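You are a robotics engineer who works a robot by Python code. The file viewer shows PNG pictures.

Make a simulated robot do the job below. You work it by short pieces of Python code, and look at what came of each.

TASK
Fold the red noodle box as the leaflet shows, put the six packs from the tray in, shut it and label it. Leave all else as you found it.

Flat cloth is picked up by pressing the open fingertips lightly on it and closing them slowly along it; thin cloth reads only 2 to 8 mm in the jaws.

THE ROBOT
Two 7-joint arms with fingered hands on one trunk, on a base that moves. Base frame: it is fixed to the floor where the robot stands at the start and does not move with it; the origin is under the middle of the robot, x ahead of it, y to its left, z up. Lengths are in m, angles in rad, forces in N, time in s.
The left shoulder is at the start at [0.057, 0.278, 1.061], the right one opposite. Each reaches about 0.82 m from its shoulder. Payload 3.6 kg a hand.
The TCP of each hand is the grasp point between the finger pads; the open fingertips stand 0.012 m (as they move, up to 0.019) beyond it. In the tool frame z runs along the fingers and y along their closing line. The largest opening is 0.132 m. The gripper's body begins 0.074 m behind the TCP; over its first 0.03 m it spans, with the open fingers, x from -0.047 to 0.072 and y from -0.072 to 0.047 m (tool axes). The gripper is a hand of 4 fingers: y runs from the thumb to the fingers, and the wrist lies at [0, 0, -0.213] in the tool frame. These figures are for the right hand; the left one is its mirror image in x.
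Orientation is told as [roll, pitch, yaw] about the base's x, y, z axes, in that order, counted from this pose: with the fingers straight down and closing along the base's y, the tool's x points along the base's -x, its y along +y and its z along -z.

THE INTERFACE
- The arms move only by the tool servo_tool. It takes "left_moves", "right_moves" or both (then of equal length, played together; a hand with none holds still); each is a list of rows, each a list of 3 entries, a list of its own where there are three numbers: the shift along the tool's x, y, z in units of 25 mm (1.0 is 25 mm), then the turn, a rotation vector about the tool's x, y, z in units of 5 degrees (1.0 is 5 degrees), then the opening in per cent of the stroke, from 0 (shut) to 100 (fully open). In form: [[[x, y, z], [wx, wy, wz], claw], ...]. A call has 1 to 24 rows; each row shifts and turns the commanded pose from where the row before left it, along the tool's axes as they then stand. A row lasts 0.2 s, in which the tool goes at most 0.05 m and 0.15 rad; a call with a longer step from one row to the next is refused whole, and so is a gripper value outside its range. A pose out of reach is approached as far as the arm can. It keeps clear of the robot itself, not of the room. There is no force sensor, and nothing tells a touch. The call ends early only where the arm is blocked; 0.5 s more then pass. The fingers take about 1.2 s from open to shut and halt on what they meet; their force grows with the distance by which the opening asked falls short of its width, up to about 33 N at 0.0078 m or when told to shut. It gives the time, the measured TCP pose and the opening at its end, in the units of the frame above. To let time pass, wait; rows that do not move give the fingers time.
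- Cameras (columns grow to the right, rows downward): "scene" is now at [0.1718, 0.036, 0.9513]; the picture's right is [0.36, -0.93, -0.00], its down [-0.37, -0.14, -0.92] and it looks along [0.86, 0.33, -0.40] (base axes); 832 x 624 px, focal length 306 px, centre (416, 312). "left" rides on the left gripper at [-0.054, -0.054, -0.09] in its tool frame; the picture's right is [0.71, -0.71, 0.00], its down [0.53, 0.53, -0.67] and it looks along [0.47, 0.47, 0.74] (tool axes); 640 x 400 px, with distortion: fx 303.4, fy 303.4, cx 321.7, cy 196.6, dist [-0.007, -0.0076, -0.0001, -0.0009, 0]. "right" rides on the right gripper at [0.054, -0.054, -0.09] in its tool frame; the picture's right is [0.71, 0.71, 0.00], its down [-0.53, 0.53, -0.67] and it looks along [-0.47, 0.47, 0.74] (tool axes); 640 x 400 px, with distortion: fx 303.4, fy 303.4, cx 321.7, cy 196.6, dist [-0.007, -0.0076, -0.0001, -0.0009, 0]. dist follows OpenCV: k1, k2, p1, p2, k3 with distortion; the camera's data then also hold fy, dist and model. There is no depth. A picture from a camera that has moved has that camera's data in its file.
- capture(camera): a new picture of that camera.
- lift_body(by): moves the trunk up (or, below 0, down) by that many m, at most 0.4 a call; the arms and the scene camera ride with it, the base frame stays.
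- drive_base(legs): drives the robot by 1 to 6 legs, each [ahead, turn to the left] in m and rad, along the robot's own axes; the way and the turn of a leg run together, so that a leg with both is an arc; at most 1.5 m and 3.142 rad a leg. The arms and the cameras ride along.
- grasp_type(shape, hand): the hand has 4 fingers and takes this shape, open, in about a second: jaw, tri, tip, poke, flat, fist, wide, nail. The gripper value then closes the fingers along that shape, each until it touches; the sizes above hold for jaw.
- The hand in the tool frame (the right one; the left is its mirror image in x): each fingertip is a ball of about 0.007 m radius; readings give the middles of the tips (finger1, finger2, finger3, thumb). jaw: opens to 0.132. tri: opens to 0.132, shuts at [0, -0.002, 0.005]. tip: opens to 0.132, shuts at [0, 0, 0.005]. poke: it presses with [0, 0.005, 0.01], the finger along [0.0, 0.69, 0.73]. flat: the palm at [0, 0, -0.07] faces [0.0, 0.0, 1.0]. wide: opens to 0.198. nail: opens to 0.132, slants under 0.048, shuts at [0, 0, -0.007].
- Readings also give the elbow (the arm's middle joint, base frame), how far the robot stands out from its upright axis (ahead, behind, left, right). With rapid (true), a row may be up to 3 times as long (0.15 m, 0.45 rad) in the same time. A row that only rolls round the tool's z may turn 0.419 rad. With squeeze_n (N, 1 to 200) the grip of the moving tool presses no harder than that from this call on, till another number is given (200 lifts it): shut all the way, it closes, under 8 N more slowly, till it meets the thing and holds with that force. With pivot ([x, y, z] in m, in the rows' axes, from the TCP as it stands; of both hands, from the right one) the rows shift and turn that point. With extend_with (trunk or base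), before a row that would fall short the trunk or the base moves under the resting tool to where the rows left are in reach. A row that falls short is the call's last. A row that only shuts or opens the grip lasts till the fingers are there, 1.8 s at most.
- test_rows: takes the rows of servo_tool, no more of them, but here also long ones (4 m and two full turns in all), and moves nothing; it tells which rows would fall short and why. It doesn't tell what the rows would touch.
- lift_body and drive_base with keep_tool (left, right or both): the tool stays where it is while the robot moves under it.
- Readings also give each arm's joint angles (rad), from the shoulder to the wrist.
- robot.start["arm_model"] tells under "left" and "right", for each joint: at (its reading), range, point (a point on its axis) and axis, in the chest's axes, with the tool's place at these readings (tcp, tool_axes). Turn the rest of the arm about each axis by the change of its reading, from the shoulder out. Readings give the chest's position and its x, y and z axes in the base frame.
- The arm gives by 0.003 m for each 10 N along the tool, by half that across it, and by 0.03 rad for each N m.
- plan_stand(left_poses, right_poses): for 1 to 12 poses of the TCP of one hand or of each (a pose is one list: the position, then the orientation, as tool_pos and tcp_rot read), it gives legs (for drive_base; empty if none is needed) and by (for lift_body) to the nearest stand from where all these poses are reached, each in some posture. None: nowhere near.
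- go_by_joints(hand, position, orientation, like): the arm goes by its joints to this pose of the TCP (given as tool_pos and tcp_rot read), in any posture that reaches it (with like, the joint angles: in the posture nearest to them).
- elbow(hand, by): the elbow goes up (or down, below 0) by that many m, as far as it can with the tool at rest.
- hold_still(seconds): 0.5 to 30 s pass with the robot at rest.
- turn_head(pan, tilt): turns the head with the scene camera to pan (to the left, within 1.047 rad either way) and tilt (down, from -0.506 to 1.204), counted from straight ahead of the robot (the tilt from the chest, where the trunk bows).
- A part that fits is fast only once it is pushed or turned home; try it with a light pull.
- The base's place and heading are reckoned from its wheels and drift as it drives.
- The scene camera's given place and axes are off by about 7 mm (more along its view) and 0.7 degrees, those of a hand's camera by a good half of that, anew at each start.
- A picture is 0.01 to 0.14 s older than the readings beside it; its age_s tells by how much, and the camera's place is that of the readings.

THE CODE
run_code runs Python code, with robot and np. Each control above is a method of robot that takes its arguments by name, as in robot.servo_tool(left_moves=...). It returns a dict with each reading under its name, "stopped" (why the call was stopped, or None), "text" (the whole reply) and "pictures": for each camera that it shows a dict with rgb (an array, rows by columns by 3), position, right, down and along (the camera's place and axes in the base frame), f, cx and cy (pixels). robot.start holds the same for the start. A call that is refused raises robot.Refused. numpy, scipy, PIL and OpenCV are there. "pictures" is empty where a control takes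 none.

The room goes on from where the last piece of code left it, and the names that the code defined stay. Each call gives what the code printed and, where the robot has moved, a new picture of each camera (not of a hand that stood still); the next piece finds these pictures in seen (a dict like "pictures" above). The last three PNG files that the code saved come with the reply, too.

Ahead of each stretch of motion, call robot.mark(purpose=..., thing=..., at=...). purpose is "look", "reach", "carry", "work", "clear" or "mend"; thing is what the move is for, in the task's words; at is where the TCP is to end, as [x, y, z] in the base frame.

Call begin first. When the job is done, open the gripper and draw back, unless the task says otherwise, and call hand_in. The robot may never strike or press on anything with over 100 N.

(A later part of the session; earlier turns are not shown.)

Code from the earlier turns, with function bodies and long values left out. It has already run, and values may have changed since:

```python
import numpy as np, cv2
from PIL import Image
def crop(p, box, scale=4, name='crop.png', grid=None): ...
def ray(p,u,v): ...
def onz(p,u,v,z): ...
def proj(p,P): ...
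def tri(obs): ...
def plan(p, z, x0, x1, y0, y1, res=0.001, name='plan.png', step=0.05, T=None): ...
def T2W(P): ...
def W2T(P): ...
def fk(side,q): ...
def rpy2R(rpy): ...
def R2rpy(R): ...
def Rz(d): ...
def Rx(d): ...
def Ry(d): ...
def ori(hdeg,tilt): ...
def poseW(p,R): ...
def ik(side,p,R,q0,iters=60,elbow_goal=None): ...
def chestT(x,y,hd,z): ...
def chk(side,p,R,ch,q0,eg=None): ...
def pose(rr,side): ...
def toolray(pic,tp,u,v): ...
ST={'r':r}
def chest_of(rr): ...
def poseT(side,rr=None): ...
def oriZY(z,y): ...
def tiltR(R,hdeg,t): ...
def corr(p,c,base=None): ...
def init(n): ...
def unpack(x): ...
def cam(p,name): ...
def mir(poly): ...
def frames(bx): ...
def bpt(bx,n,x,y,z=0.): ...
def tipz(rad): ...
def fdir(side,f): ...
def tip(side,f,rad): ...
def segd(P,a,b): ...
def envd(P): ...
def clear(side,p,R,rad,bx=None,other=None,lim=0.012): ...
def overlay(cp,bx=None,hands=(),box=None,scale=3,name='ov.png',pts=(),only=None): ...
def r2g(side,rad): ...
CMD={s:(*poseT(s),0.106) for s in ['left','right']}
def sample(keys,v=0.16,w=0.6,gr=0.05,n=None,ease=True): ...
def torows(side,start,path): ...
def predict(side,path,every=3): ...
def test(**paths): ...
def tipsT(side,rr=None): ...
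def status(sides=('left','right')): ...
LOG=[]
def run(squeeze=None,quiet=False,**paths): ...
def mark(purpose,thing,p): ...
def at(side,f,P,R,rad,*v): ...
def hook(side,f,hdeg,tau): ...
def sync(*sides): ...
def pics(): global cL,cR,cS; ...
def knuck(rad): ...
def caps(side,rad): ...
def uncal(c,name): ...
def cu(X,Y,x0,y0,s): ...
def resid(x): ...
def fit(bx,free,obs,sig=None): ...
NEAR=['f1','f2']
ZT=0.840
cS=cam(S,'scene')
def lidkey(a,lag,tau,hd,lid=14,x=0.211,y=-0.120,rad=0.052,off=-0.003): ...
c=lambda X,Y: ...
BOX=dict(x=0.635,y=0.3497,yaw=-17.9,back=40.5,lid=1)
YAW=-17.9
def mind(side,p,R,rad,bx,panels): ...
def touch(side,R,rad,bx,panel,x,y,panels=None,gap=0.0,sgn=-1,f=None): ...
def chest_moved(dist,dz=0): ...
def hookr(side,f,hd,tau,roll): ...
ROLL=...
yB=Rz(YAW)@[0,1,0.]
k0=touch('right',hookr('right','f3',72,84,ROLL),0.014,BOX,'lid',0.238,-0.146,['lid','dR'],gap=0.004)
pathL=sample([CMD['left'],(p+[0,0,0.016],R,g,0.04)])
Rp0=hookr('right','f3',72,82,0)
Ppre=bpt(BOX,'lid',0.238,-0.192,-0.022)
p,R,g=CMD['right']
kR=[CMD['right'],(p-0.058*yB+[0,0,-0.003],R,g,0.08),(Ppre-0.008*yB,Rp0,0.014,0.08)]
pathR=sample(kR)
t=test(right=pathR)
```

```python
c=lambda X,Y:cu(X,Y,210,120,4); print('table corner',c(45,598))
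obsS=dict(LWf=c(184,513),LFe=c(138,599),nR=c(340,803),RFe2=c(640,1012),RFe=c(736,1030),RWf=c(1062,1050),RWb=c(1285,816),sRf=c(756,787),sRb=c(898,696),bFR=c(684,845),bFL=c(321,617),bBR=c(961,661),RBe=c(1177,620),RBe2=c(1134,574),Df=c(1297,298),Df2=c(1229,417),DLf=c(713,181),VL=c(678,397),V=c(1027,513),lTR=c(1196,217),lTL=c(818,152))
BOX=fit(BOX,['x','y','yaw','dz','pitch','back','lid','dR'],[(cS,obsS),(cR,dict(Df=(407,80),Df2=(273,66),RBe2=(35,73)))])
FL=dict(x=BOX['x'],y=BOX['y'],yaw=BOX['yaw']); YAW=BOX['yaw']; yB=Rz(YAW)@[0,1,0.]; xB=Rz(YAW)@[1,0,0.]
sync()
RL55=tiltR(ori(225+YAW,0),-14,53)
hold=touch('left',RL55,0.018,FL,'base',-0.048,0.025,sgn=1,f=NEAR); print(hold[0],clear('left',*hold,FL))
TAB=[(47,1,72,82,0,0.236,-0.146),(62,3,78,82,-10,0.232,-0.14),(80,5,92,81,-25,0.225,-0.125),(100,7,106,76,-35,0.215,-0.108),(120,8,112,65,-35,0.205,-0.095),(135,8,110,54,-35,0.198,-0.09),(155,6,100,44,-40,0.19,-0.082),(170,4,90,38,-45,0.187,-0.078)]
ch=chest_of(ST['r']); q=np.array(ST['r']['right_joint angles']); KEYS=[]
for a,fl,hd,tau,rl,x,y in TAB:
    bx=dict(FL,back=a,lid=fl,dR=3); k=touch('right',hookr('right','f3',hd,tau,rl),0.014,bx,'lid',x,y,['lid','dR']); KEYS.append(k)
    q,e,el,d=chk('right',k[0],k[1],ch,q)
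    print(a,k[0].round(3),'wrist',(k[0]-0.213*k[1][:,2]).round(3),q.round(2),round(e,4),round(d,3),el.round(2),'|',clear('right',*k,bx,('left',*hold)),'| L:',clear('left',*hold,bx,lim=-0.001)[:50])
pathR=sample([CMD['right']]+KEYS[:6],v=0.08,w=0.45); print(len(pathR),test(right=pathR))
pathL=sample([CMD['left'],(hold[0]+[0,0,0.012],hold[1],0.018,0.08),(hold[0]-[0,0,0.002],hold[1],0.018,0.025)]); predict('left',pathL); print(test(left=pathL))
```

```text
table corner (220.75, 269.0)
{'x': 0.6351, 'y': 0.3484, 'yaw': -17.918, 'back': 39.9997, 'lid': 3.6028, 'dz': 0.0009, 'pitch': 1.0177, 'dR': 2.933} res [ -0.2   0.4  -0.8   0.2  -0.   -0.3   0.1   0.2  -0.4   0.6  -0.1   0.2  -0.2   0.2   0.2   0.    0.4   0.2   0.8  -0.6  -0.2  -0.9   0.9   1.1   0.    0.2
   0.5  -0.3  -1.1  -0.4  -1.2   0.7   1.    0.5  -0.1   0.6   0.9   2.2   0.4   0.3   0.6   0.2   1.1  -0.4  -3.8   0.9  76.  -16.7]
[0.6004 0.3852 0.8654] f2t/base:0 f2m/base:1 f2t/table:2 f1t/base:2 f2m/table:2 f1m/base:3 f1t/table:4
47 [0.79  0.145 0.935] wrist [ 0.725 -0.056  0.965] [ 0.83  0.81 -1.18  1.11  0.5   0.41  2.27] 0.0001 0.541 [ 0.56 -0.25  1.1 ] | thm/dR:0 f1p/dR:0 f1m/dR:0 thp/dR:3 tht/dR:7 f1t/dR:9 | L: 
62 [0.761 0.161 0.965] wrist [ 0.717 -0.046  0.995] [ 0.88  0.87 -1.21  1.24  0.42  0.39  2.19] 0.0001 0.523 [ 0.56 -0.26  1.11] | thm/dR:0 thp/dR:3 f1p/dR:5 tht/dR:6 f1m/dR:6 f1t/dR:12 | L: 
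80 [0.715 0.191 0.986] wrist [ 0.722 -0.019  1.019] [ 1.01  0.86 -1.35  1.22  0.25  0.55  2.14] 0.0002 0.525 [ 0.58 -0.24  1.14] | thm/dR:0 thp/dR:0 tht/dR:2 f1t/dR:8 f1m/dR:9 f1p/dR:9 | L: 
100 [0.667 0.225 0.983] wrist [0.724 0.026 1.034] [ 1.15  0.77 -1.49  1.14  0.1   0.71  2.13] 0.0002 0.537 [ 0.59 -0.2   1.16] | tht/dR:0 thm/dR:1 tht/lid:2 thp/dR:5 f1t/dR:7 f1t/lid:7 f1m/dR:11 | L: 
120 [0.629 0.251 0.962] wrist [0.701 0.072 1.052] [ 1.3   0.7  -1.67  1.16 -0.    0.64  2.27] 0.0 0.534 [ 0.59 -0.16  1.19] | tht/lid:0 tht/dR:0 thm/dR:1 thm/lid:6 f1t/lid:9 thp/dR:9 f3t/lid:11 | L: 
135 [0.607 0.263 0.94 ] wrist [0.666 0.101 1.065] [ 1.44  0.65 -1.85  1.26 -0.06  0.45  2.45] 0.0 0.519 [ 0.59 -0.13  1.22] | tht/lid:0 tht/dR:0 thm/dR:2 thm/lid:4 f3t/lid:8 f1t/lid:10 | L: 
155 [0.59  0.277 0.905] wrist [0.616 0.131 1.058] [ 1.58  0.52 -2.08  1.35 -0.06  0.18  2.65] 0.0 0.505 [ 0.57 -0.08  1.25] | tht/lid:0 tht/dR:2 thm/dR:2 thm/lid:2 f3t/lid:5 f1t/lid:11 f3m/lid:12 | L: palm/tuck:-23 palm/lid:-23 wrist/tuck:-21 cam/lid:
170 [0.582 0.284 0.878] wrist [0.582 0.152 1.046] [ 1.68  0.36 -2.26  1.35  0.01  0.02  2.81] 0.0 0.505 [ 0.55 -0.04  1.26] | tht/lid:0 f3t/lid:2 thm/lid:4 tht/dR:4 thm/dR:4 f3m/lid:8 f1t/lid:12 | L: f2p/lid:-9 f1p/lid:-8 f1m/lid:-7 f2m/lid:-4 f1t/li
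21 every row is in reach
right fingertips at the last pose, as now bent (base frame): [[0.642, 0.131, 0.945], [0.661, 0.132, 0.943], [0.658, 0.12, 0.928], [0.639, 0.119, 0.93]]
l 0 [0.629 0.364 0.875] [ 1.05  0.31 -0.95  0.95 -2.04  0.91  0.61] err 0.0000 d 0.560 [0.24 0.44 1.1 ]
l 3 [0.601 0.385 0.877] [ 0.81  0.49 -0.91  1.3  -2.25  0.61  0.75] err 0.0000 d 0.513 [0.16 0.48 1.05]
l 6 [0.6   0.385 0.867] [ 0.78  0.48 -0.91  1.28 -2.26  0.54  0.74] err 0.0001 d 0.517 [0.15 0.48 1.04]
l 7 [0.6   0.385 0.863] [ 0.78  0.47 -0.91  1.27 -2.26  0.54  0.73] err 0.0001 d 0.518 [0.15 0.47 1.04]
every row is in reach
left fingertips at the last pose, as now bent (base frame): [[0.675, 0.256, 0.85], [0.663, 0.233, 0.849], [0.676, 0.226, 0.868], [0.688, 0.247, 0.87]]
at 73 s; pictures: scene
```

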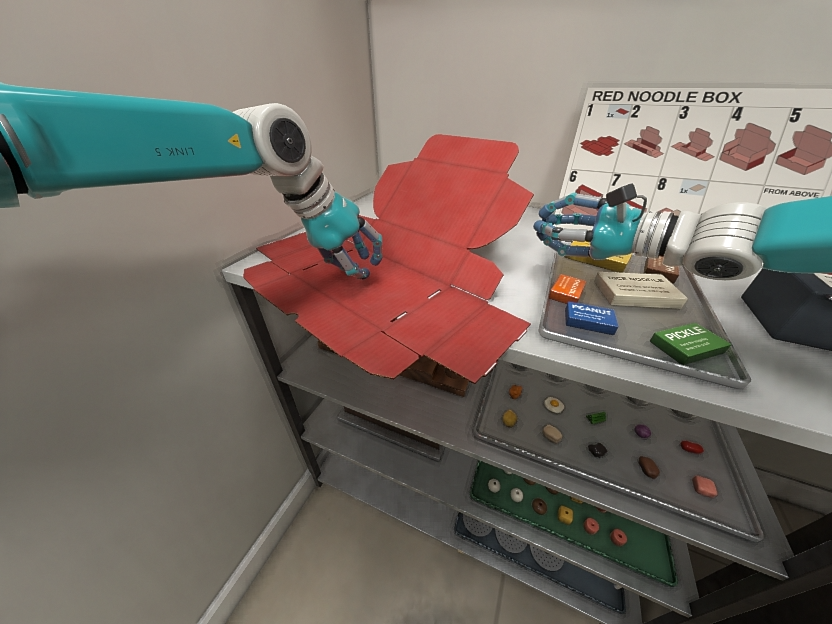

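```python
mark('work','red noodle box',pathL[-1][0]); run(left=pathL); print(tipsT('left')[:2])
dz=poseT('left')[0][2]-CMD['left'][0][2]
p,R,g=CMD['left']; pl=[(p-[0,0,max(0,0.0025-dz)],R,g)]
pathR=sample([CMD['right']]+KEYS[:4],v=0.08,w=0.45)
mark('work','red noodle box',pathR[-1][0]); run(left=pl,right=pathR); print(tipsT('left')[:2])
```

```text
left p [0.6005 0.3866 0.8643] dev mm [0.1 1.4 0.9] rot dev deg [-0.26 -0.04 -0.14] open 0.0227 elbow [0.155 0.473 1.043] q [ 0.78  0.48 -0.9   1.27 -2.24  0.54  0.71]
[[0.6009 0.4005 0.8512]
 [0.5941 0.3767 0.8513]]
left p [0.6009 0.3871 0.8645] dev mm [0.5 1.9 2.7] rot dev deg [-0.19 -0.07 -0.11] open 0.0224 elbow [0.155 0.473 1.043] q [ 0.78  0.48 -0.9   1.27 -2.24  0.54  0.71]
right p [0.6665 0.2269 0.9816] dev mm [-0.   2.1 -1.1] rot dev deg [ 0.07 -0.16  0.24] open 0.0138 elbow [ 0.586 -0.195  1.161] q [ 1.15  0.77 -1.48  1.14  0.09  0.71  2.13]
[[0.6013 0.401  0.8514]
 [0.594  0.3767 0.851 ]]
at 79 s; pictures: scene, right, left
```

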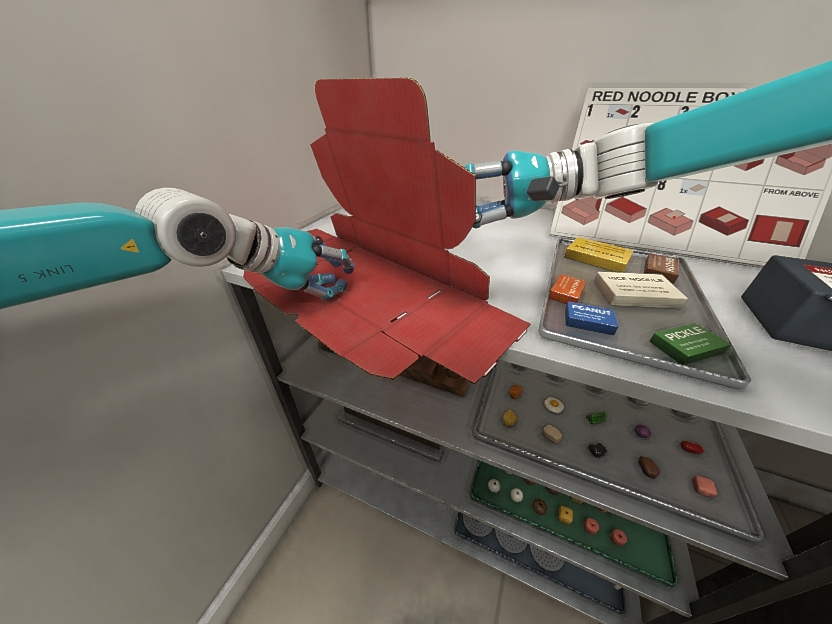

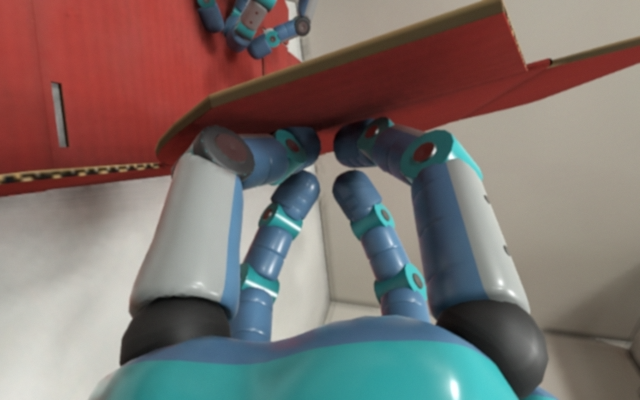

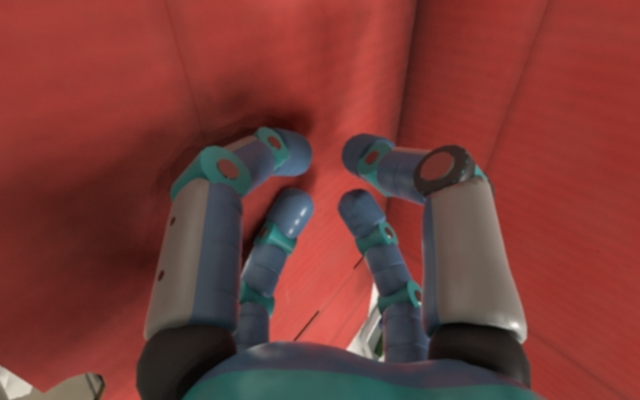

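```python
pics(); crop(cS,(280,60,560,400),4,'a.png',10);
```

```text
at 79 s; pictures: a.png
```

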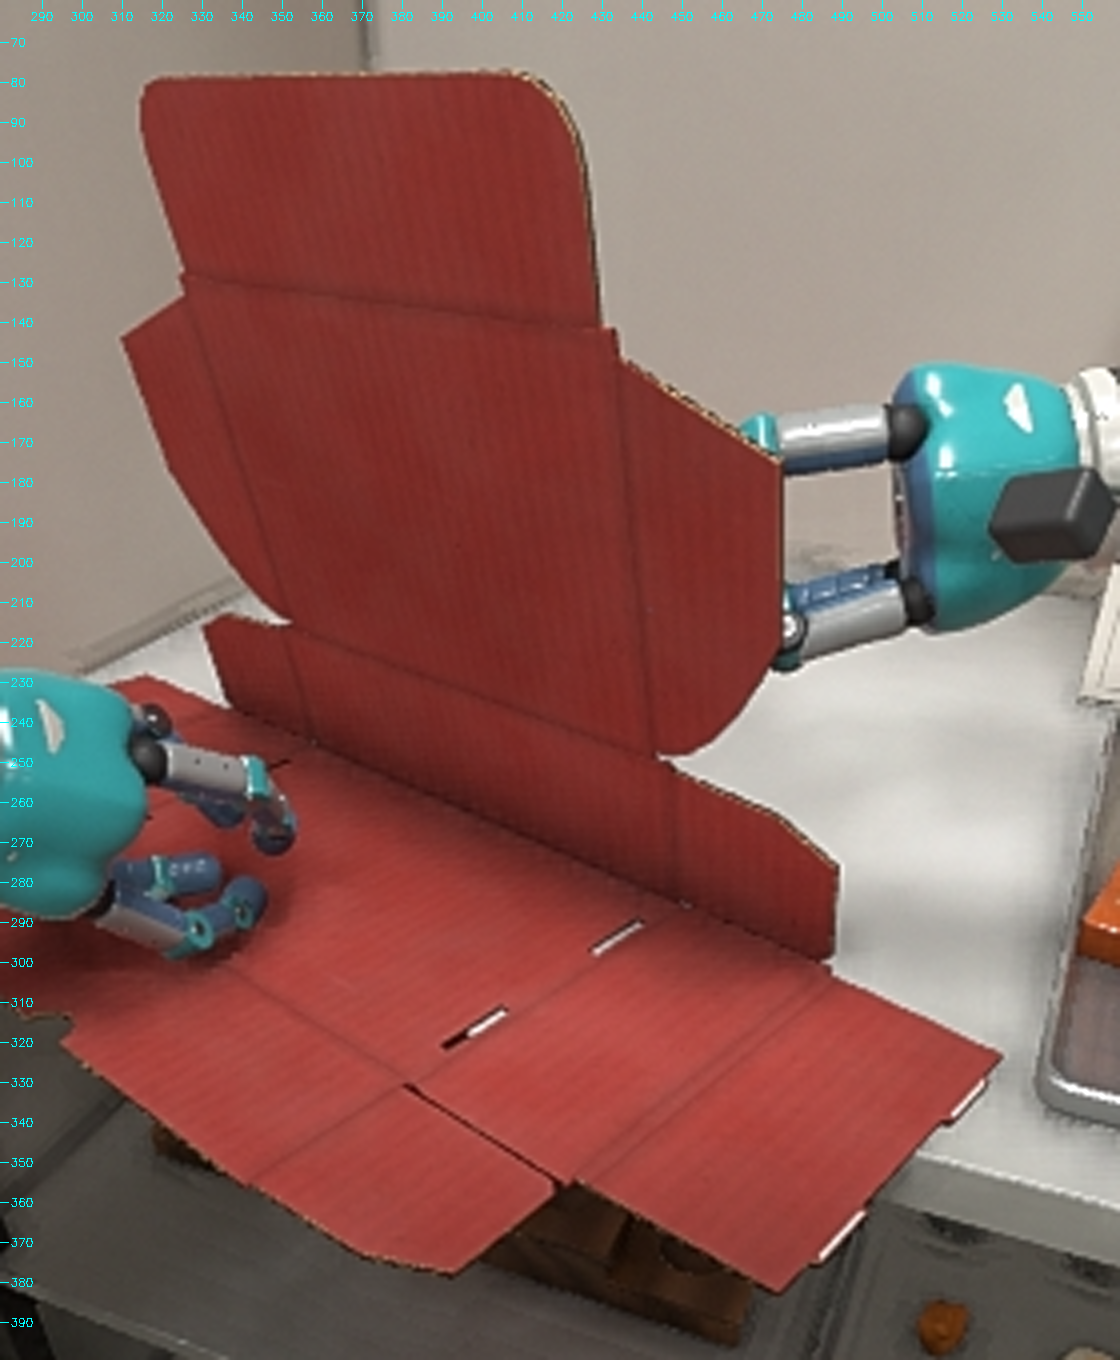

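```python
c=lambda X,Y:cu(X,Y,280,60,4)
obsS=dict(nR=c(61,1043),RFe2=c(360,1254),RFe=c(454,1274),RWf=c(782,1292),RWb=c(1003,1056),sRf=c(475,1028),sRb=c(617,937),bFR=c(403,1085),bBR=c(684,903),RBe=c(839,866),RBe2=c(776,813),Df=c(781,463),DLf=c(121,339),VL=c(294,622),V=c(656,754),lTR=c(617,329),lTL=c(180,273),LBe=c(202,627),LWb=c(146,675))
BOX=fit(dict(BOX,back=100,lid=8,pitch=0),['x','y','yaw','dz','back','lid','dR'],[(cS,obsS)])
pathR=sample([CMD['right']]+KEYS[4:6],v=0.06,w=0.4)
mark('work','red noodle box',pathR[-1][0]); run(right=pathR); status(['left']); print(ST['r']['right_fingertips'])
```

```text
{'x': 0.6361, 'y': 0.3493, 'yaw': -17.9042, 'back': 99.5105, 'lid': 3.1732, 'dz': 0.0001, 'pitch': 0, 'dR': 1.541} res [ 0.4  1.   0.2  0.7 -0.   0.5 -1.  -0.1 -0.3 -0.7  0.3  0.1  0.3 -0.4  1.   0.  -0.2 -0.1 -0.5 -0.3  0.5  0.  -0.5 -0.9  0.7 -0.9 -0.7  0.6  0.5  0.6 -0.6
  0.1 -0.2 -0.2  0.3 -1.1  0.4  0.6]
right p [0.6057 0.2631 0.9407] dev mm [-1.2  0.2  1.2] rot dev deg [ 0.28 -0.19  0.21] open 0.0133 elbow [ 0.59  -0.133  1.22 ] q [ 1.44  0.65 -1.86  1.27 -0.05  0.45  2.44]
left p [0.6009 0.3872 0.8647] dev mm [0.4 2.  2.9] rot dev deg [-0.19 -0.07 -0.11] open 0.0226 elbow [0.155 0.473 1.043] q [ 0.78  0.48 -0.9   1.27 -2.24  0.54  0.71]
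[[0.0125, 0.0011, 0.0051], [-0.0005, 0.0135, 0.0046], [-0.013, -0.0001, 0.0049], [0.0003, -0.0144, 0.0051]]
at 81 s; pictures: scene, right
```

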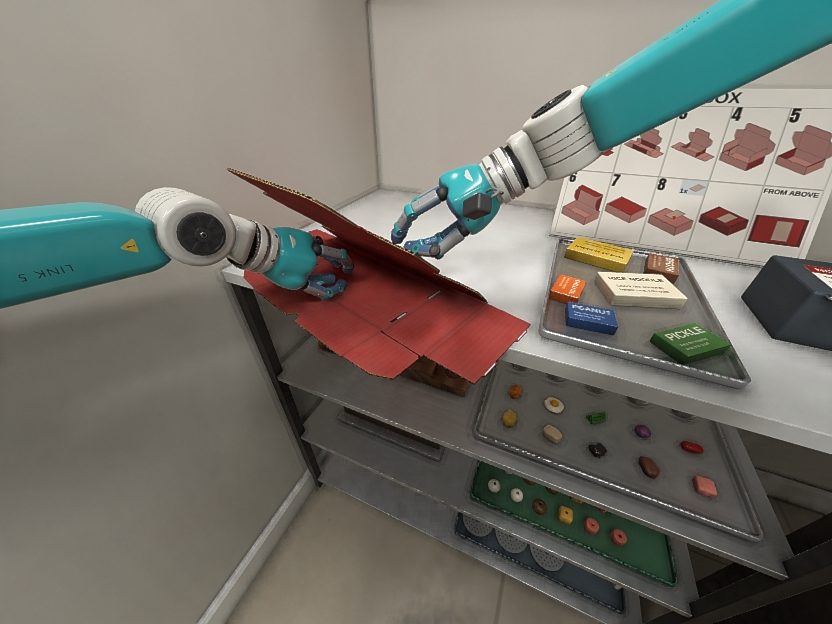

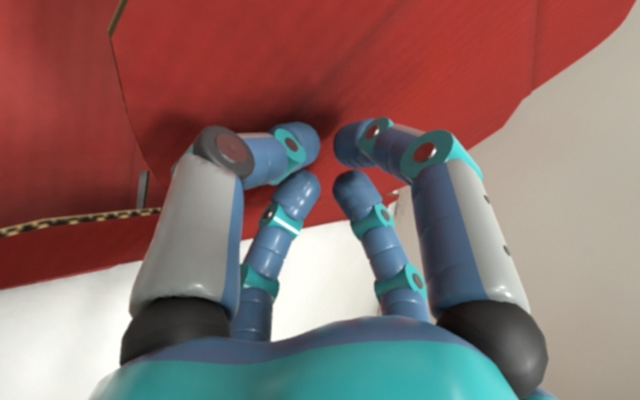

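```python
pics(); c=None
crop(cS,(215,150,520,330),4,'b.png',10)
cS135=cS; cR135=cR
pathR=sample([CMD['right'],KEYS[4],KEYS[3],KEYS[2]],v=0.07,w=0.45)
mark('clear','red noodle box',pathR[-1][0]); run(right=pathR)
S=robot.capture(camera='scene')['pictures']['scene']; crop(S,(280,60,560,400),4,'a.png',10);
```

```text
right p [0.7142 0.1925 0.9856] dev mm [-0.8  1.3 -0. ] rot dev deg [-0.01 -0.1   0.32] open 0.0143 elbow [ 0.578 -0.243  1.142] q [ 1.01  0.86 -1.35  1.23  0.25  0.55  2.14]
at 84 s; pictures: scene, right, b.png, a.png
```

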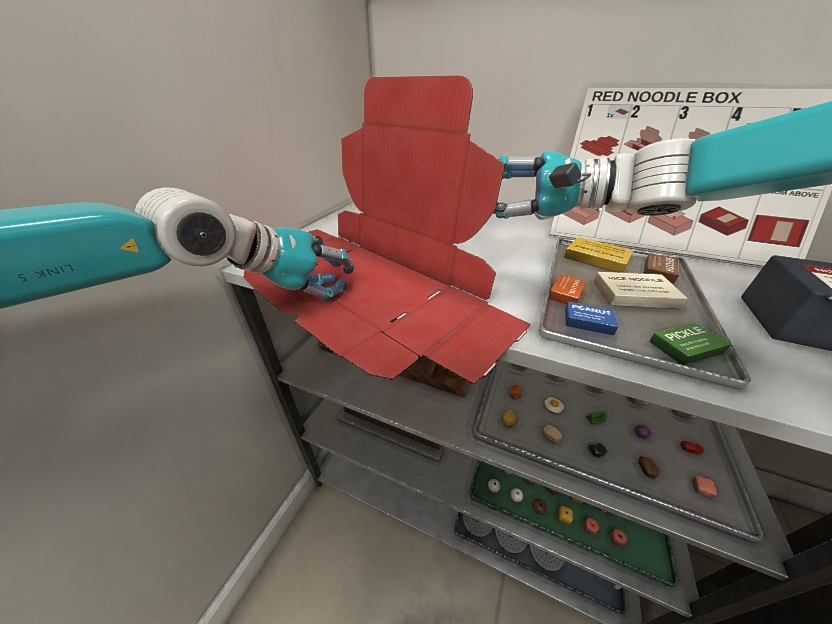

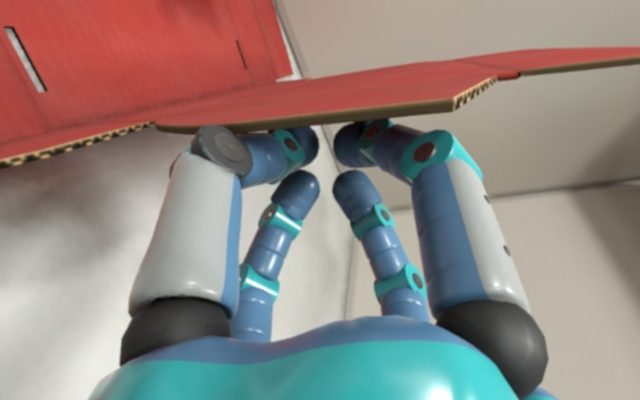

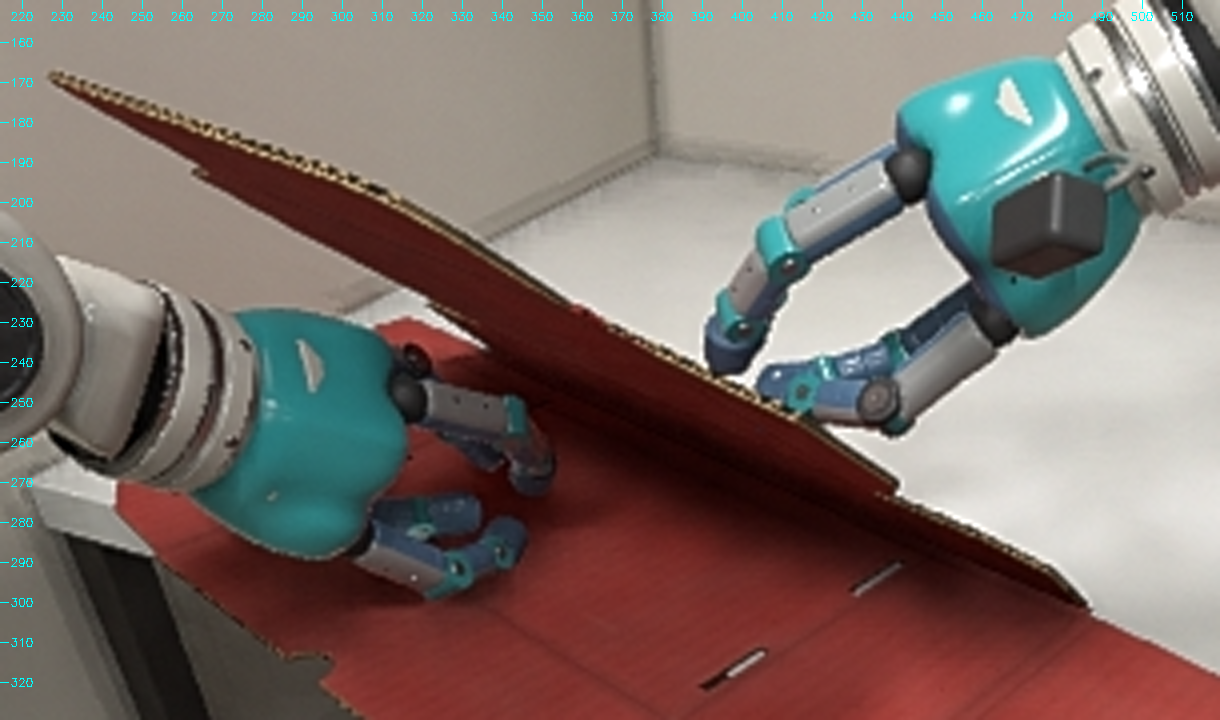

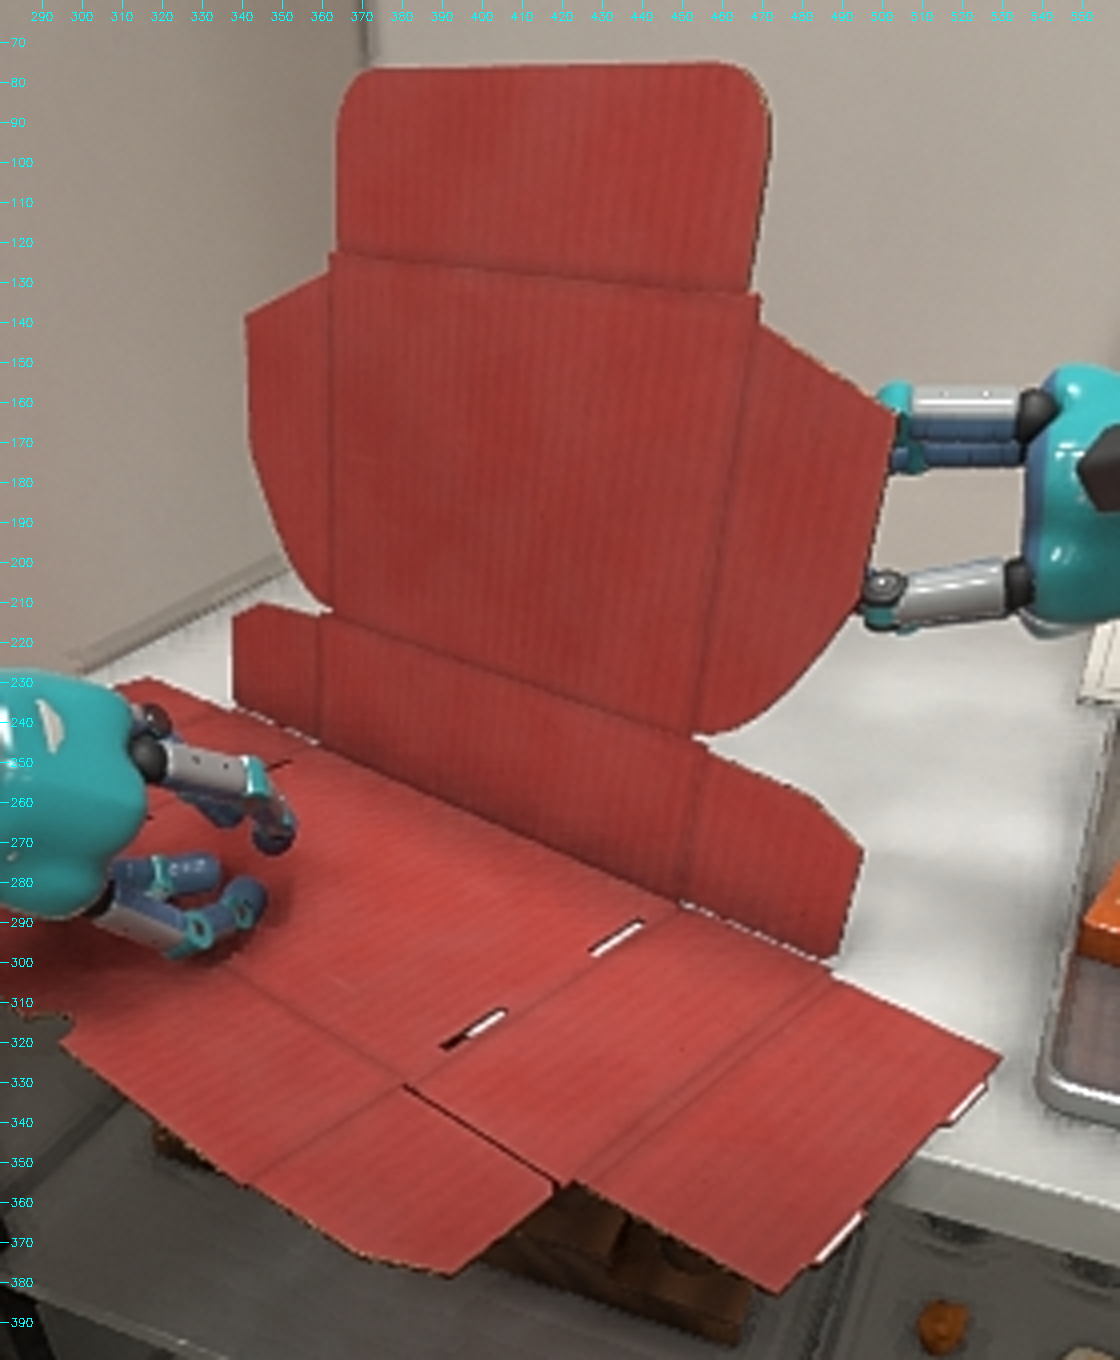

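```python
pathR=sample([CMD['right'],KEYS[1],KEYS[0]],v=0.07,w=0.45)
mark('clear','red noodle box',pathR[-1][0]); run(right=pathR)
S=robot.capture(camera='scene')['pictures']['scene']; crop(S,(280,60,560,400),4,'a.png',10);
```

```text
right p [0.7902 0.1453 0.9337] dev mm [-0.3  0.5 -1.2] rot dev deg [ 0.26 -0.29  0.1 ] open 0.0143 elbow [ 0.559 -0.253  1.096] q [ 0.83  0.81 -1.18  1.11  0.51  0.4   2.25]
at 86 s; pictures: scene, right, a.png
```

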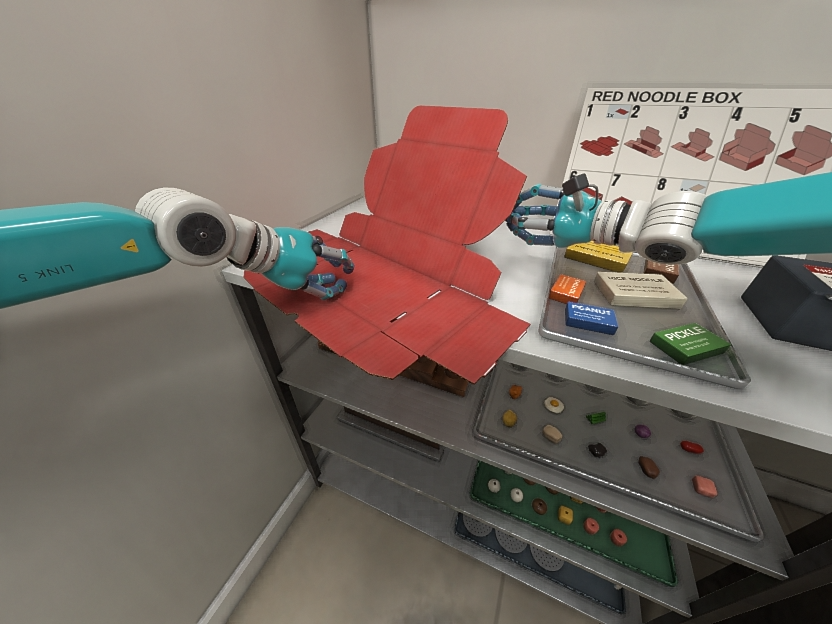

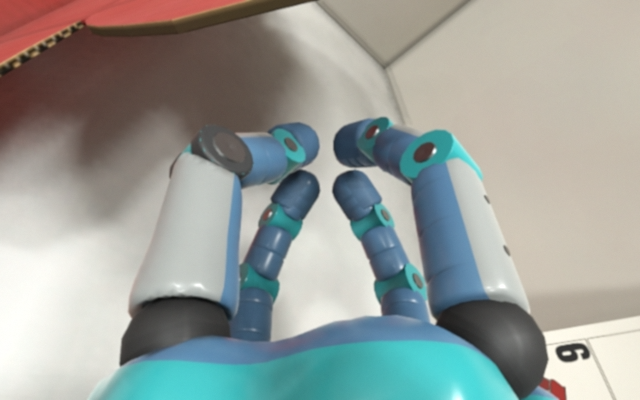

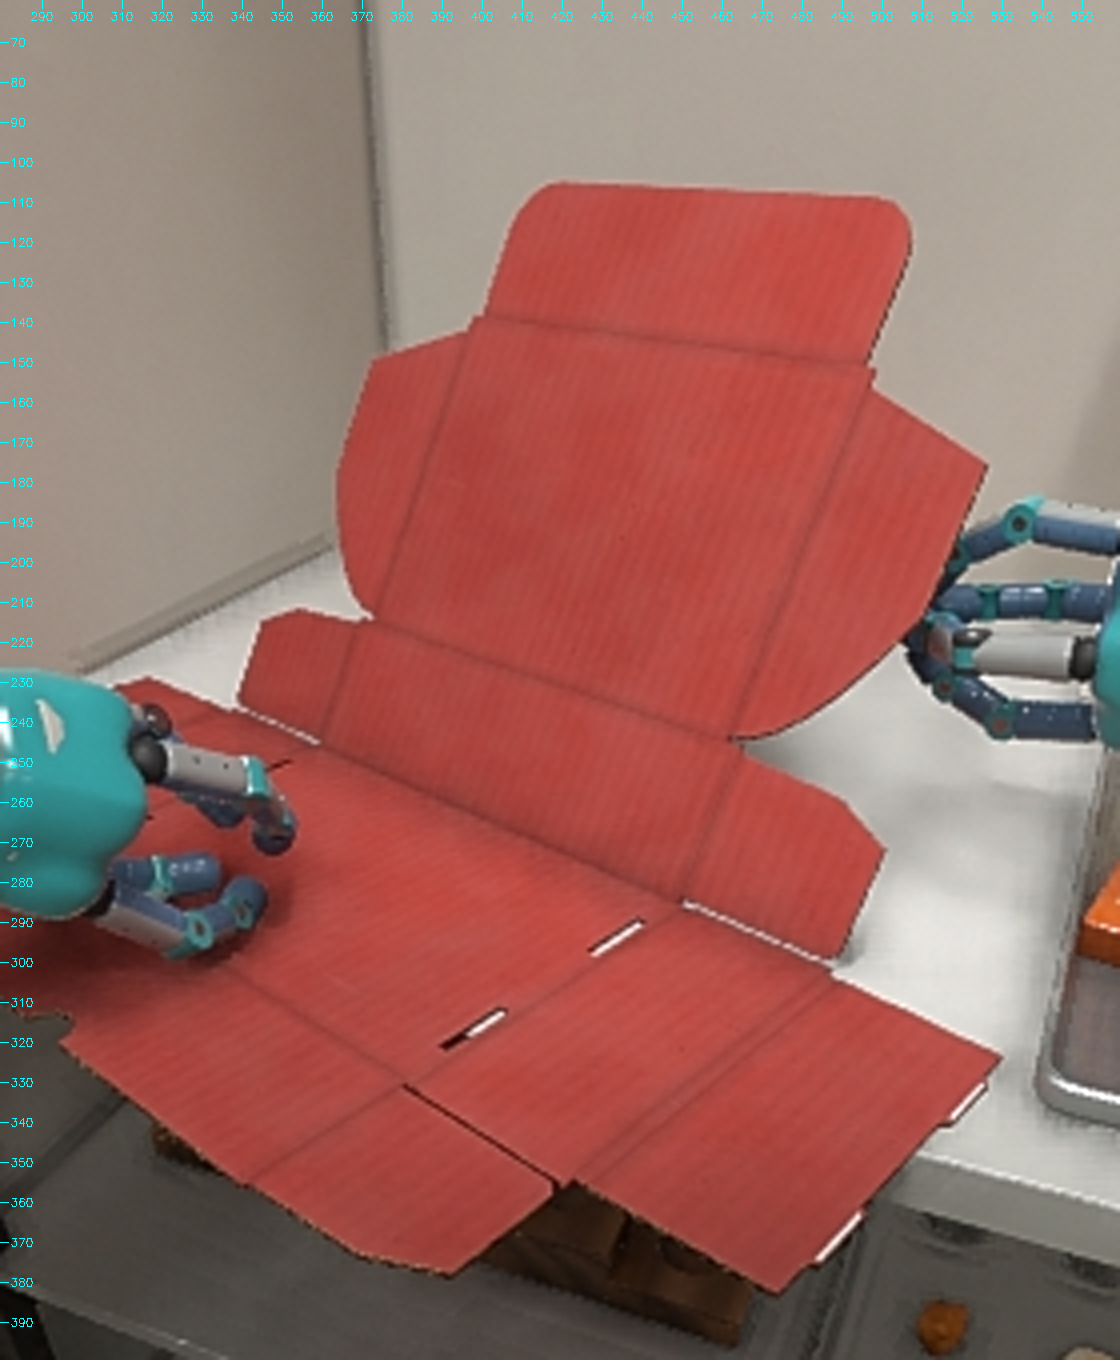

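```python
pics(); c=lambda X,Y:cu(X,Y,280,60,4)
base_obs=dict(nR=c(61,1043),RFe2=c(360,1254),RFe=c(454,1274),RWf=c(782,1292),RWb=c(1003,1056),sRf=c(475,1028),sRb=c(617,937),bFR=c(403,1085),bBR=c(684,903),LWb=c(146,677))
obsS=dict(base_obs,RBe=c(887,850),RBe2=c(841,799),Df=c(989,466),DLf=c(372,359),VL=c(376,619),V=c(727,739),lTR=c(877,370),lTL=c(474,315),LBe=c(262,623),LBe2=c(298,609))
BOX=fit(dict(BOX,back=58,lid=2),['x','y','yaw','dz','back','lid','dR'],[(cS,obsS)])
c=lambda X,Y:cu(X,Y,215,150,4)
B135=fit(dict(BOX,back=137),['back','lid','dR'],[(cS135,dict(DLf=c(192,172),lTR=c(577,306),V=c(876,496),LBe=c(426,307),RBe=c(1062,578))),(cR135,dict(Df2=(109,38),lTR=(520,101)) if 0 else dict(Df2=(109,38)))])
overlay(cS135,B135,[],(215,150,520,330),4,'a.png')
```

```text
{'x': 0.6355, 'y': 0.3494, 'yaw': -17.8662, 'back': 55.1872, 'lid': 3.3185, 'dz': 0.0005, 'pitch': 0, 'dR': -2.2433} res [ 0.1  1.1  0.1  0.9 -0.1  0.6 -0.9  0.1 -0.3 -0.7  0.2  0.1  0.2 -0.4  0.8  0.1 -0.3 -0.1  0.1  0.1 -0.4 -1.   0.1 -1.2 -0.6  0.3  0.7  0.4 -0.7  0.2  1.3
  0.5 -0.2 -0.6  0.1 -0.2  0.1 -0.9  0.7 -0.5]
{'x': 0.6355, 'y': 0.3494, 'yaw': -17.8662, 'back': 138.1488, 'lid': 0.0414, 'dz': 0.0005, 'pitch': 0, 'dR': 5.9879} res [-0.6 -0.   2.1  1.  -6.9 -2.3 -1.5  0.5 -3.9 -0.2 12.6 -0.2]
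at 86 s; pictures: a.png
```

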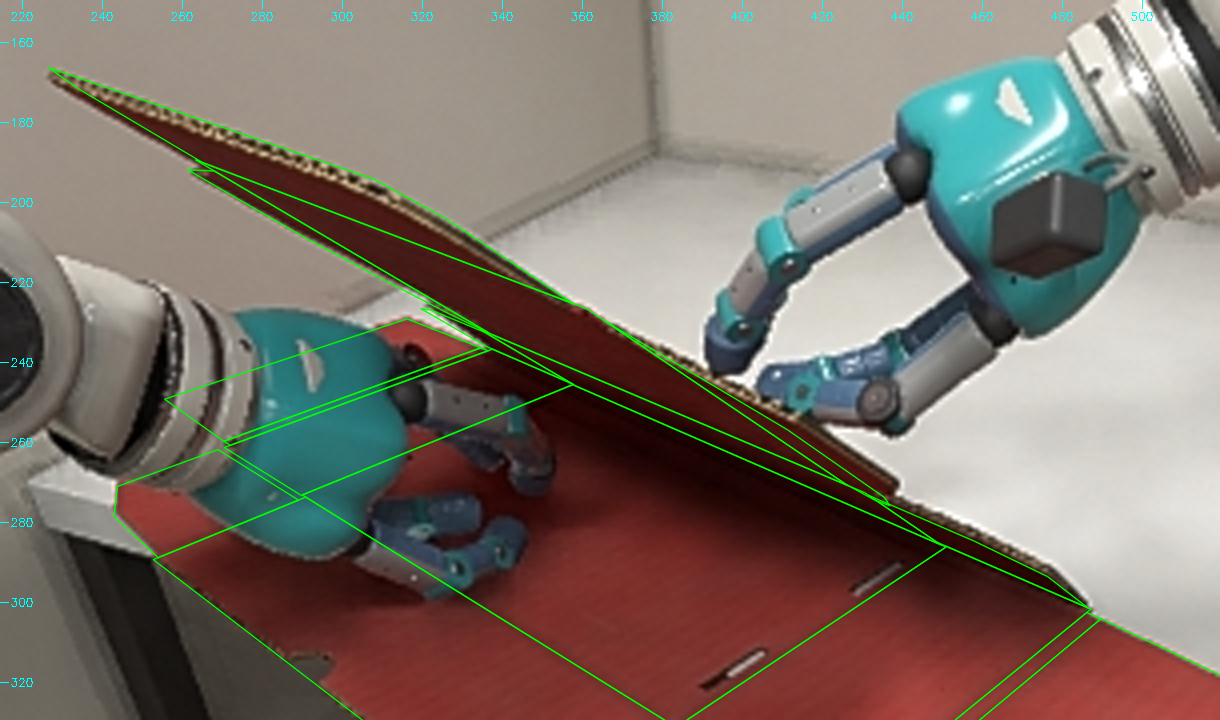

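```python
FL=dict(x=0.6355,y=0.3494,yaw=-17.9); YAW=-17.9
TAB2=[(137,2,110,54,-35,0.195,-0.088),(150,2,103,46,-40,0.185,-0.08),(163,2,95,40,-45,0.176,-0.072),(174,1.5,88,36,-45,0.17,-0.068)]
K2=[touch('right',hookr('right','f3',hd,tau,rl),0.014,dict(FL,back=a,lid=fl),'lid',x,y,['lid','dR','back']) for a,fl,hd,tau,rl,x,y in TAB2]
ch=chest_of(ST['r']); q=np.array(ST['r']['right_joint angles'])
for k,t_ in zip(KEYS[1:5]+K2,[0]*4+TAB2):
    q,e,el,d=chk('right',k[0],k[1],ch,q)
    if t_: print(t_[0],k[0].round(3),q.round(2),round(e,4),round(d,3),clear('right',*k,dict(FL,back=t_[0],lid=t_[1])))
p,R,g=CMD['left']
RLo=tiltR(ori(225+YAW,0),-8,55)
Pout=bpt(FL,'base',-0.225,-0.015); print(Pout)
kL=[CMD['left'],(p-0.012*xB+[0,0,0.008],R,g,0.04),at('left',NEAR,[Pout[0],Pout[1],0.862],RLo,0.018,0.11)]
pathL=sample(kL); predict('left',pathL)
for i in range(0,len(pathL),2): print(i,clear('left',*pathL[i],dict(FL,back=138,lid=2)))
for a in (145,155,165,176): print(a,clear('left',*pathL[-1],dict(FL,back=a,lid=2),lim=0.02))
print(test(left=pathL))
```

```text
137 [0.612 0.265 0.938] [ 1.43  0.63 -1.86  1.23 -0.05  0.47  2.44] 0.0 0.524 tht/lid:0 tht/dR:0 thm/dR:1 thm/lid:3 f3t/lid:9 f1t/lid:9 thp/dR:10
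150 [0.604 0.276 0.914] [ 1.54  0.55 -2.02  1.28 -0.08  0.28  2.58] 0.0 0.516 tht/lid:0 tht/dR:1 thm/dR:2 thm/lid:2 f3t/lid:7 f1t/lid:10 thp/dR:11
163 [0.601 0.285 0.89 ] [ 1.63  0.42 -2.18  1.27 -0.05  0.15  2.72] 0.0001 0.517 tht/lid:0 thm/lid:3 f3t/lid:5 thm/dR:6 tht/dR:6 f1t/lid:11 f3t/back:11
174 [0.6   0.289 0.87 ] [ 1.68  0.3  -2.31  1.24  0.04  0.09  2.86] 0.0001 0.522 tht/lid:0 f3t/lid:2 thm/lid:4 f3t/back:5 f3m/lid:7 f3m/back:7 tht/base:10
[0.4168 0.4043 0.841 ]
l 0 [0.598 0.386 0.864] [ 0.77  0.48 -0.9   1.28 -2.26  0.54  0.72] err 0.0001 d 0.516 [0.15 0.48 1.04]
l 3 [0.572 0.392 0.872] [ 0.69  0.55 -0.87  1.43 -2.36  0.59  0.8 ] err 0.0000 d 0.491 [0.12 0.49 1.03]
l 6 [0.516 0.397 0.874] [ 0.54  0.65 -0.81  1.68 -2.51  0.64  0.9 ] err 0.0000 d 0.445 [0.07 0.5  1.02]
l 9 [0.436 0.401 0.875] [ 0.31  0.79 -0.74  1.95 -2.64  0.65  0.96] err 0.0000 d 0.385 [-0.01  0.51  1.02]
l 10 [0.42  0.402 0.875] [ 0.27  0.82 -0.72  2.   -2.66  0.65  0.97] err 0.0000 d 0.374 [-0.03  0.51  1.02]
0 f2t/base:-1 f2m/base:-0 f2t/table:1 f1t/base:1 f2m/table:1 f1m/base:2 f2m/front:2
2 f2t/front:5 f2t/base:5 f2m/front:6 f2m/base:6 f2t/table:7 f1t/base:7 f2m/table:7
4 f2t/front:7 f2m/front:7 f1t/front:10 f1m/front:11 f1t/table:12
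6 f2t/front:7 f2m/front:8 f1t/front:11
8 
10 
145 
155 
165 f3t/tuck:13 f3m/tuck:14 tht/tuck:14 thm/tuck:14
176 f2t/tuck:15 f1t/tuck:18 f3t/tuck:19
every row is in reach
left fingertips at the last pose, as now bent (base frame): [[0.503, 0.312, 0.863], [0.491, 0.29, 0.859], [0.503, 0.282, 0.879], [0.515, 0.303, 0.883]]
at 86 s; pictures: scene
```

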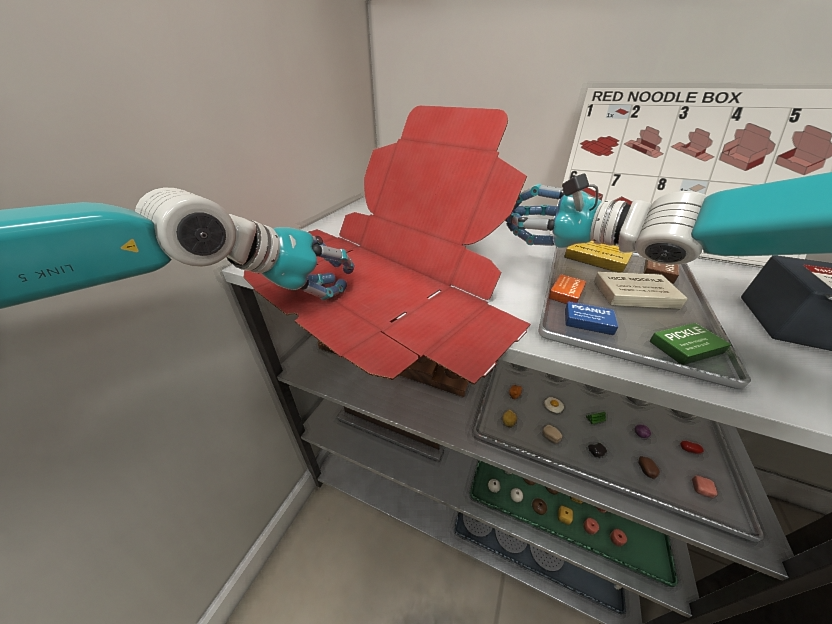

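```python
pathR=sample([CMD['right']]+KEYS[1:5]+K2[:1],v=0.09,w=0.5)
mark('work','red noodle box',K2[2][0]); ok=run(right=pathR)
if ok: 
    mark('clear','red noodle box',pathL[-1][0]); ok=run(left=pathL)
if ok:
    pathR=sample([CMD['right']]+K2[1:3],v=0.05,w=0.4); mark('work','red noodle box',K2[2][0]); run(right=pathR); print(ST['r']['right_fingertips'])
```

```text
right p [0.6111 0.265  0.9379] dev mm [-0.7  0.4  0.2] rot dev deg [-0.08 -0.06  0.04] open 0.0141 elbow [ 0.585 -0.126  1.22 ] q [ 1.44  0.63 -1.86  1.24 -0.04  0.47  2.44]
left p [0.4209 0.4013 0.8766] dev mm [ 1.4 -0.4  1.5] rot dev deg [ 0.15 -0.02 -0.08] open 0.0228 elbow [-0.033  0.503  1.015] q [ 0.26  0.81 -0.71  2.   -2.66  0.66  0.95]
right p [0.6002 0.2862 0.8908] dev mm [-0.4  1.2  0.9] rot dev deg [-0.1  -0.2  -0.07] open 0.014 elbow [ 0.56  -0.051  1.257] q [ 1.65  0.42 -2.19  1.28 -0.01  0.15  2.69]
[[0.0125, 0.0011, 0.0051], [-0.0005, 0.0135, 0.0046], [-0.013, -0.0001, 0.0049], [0.0003, -0.0144, 0.0051]]
at 95 s; pictures: scene, right, left
```

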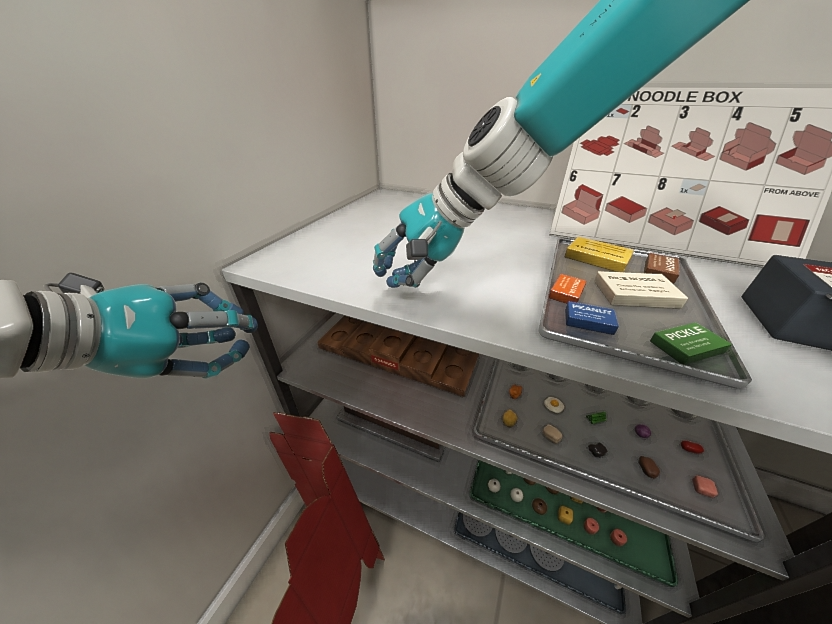

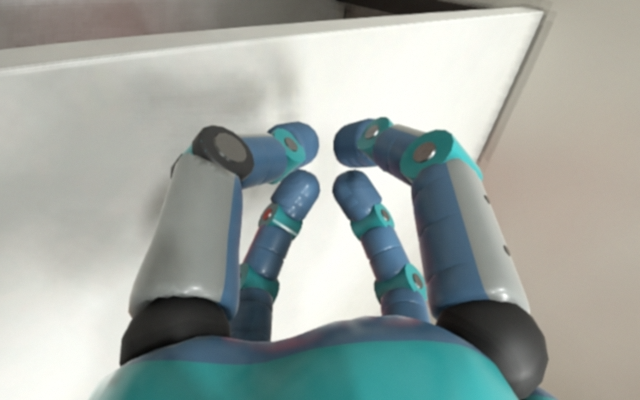

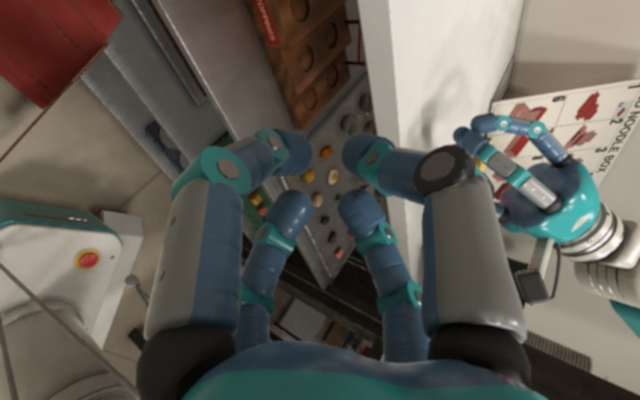

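```python
print([ (l['clock'],list(l['pictures'].keys())) for l in LOG[-3:]])
for i,l in enumerate(LOG[-3:-1]):
    if 'scene' in l['pictures']: Image.fromarray(l['pictures']['scene']['rgb']).save('l%d.png'%i)
robot.mark(purpose='mend',thing='red noodle box',at=[float(v) for v in T2W(CMD['left'][0])])
rr=robot.turn_head(pan=0.25,tilt=1.15); ST['r']=rr; print(rr['stands out'],rr['trunk travel left (down, up)'])
```

```text
[(89.9, []), (92.6, []), (94.5, [])]
[0.598, 0.259, 0.568, 0.36] [-0.505, 0.17]
at 96 s; pictures: scene
```

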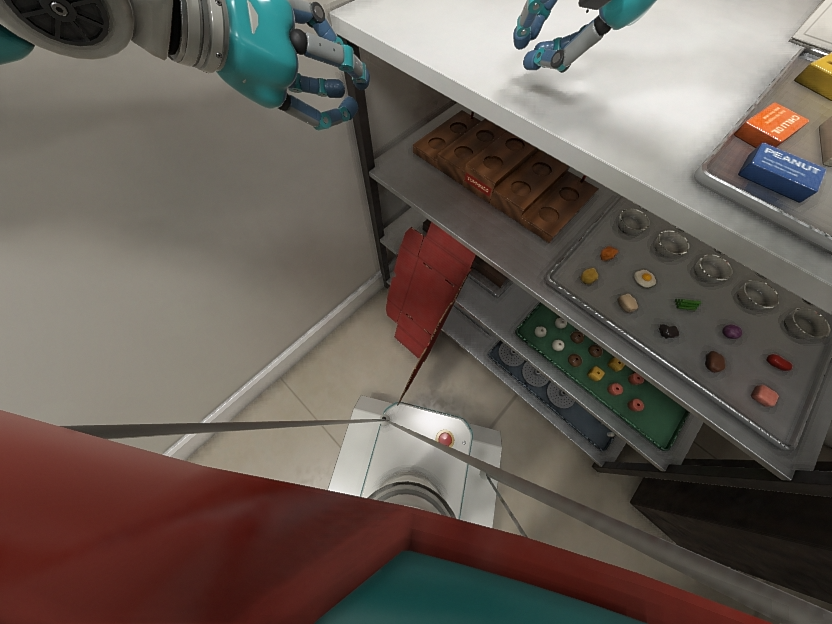

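```python
S=robot.capture(camera='scene'); print(S['clock']); S=S['pictures']['scene']; Lc=robot.capture(camera='left')['pictures']['left']; Rc=robot.capture(camera='right')['pictures']['right']
print(np.abs(S['rgb'].astype(int)-seen['scene']['rgb'])[200:420,370:490].mean())
cS=cam(S,'scene'); cL=cam(Lc,'left'); cR=cam(Rc,'right')
crop(cS,(340,190,540,430),5,'a.png',10); crop(cL,(0,0,320,330),4,'b.png',20);
```

```text
Traceback (most recent call last):
  File "code78", line 1, in <module>
    S=robot.capture(camera='scene'); print(S['clock']); S=S['pictures']['scene']; Lc=robot.capture(camera='left')['pictures']['left']; Rc=robot.capture(camera='right')['pictures']['right']
                                           ~^^^^^^^^^
KeyError: 'clock'
at 96 s; pictures: none, as the robot has not moved
```

```python
def snap(*names):
    global cS,cL,cR
    for n in names or ('scene','left','right'):
        c_=cam(robot.capture(camera=n)['pictures'][n],n)
        if n=='scene': cS=c_
        elif n=='left': cL=c_
        else: cR=c_
old=seen['scene']['rgb'].astype(int); snap()
print(np.abs(cS['rgb'].astype(int)-old)[200:420,370:490].mean())
crop(cS,(340,190,540,430),5,'a.png',10); crop(cL,(0,0,320,330),4,'b.png',20);
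```

```text
1.5310984848484848
at 96 s; pictures: a.png, b.png
```

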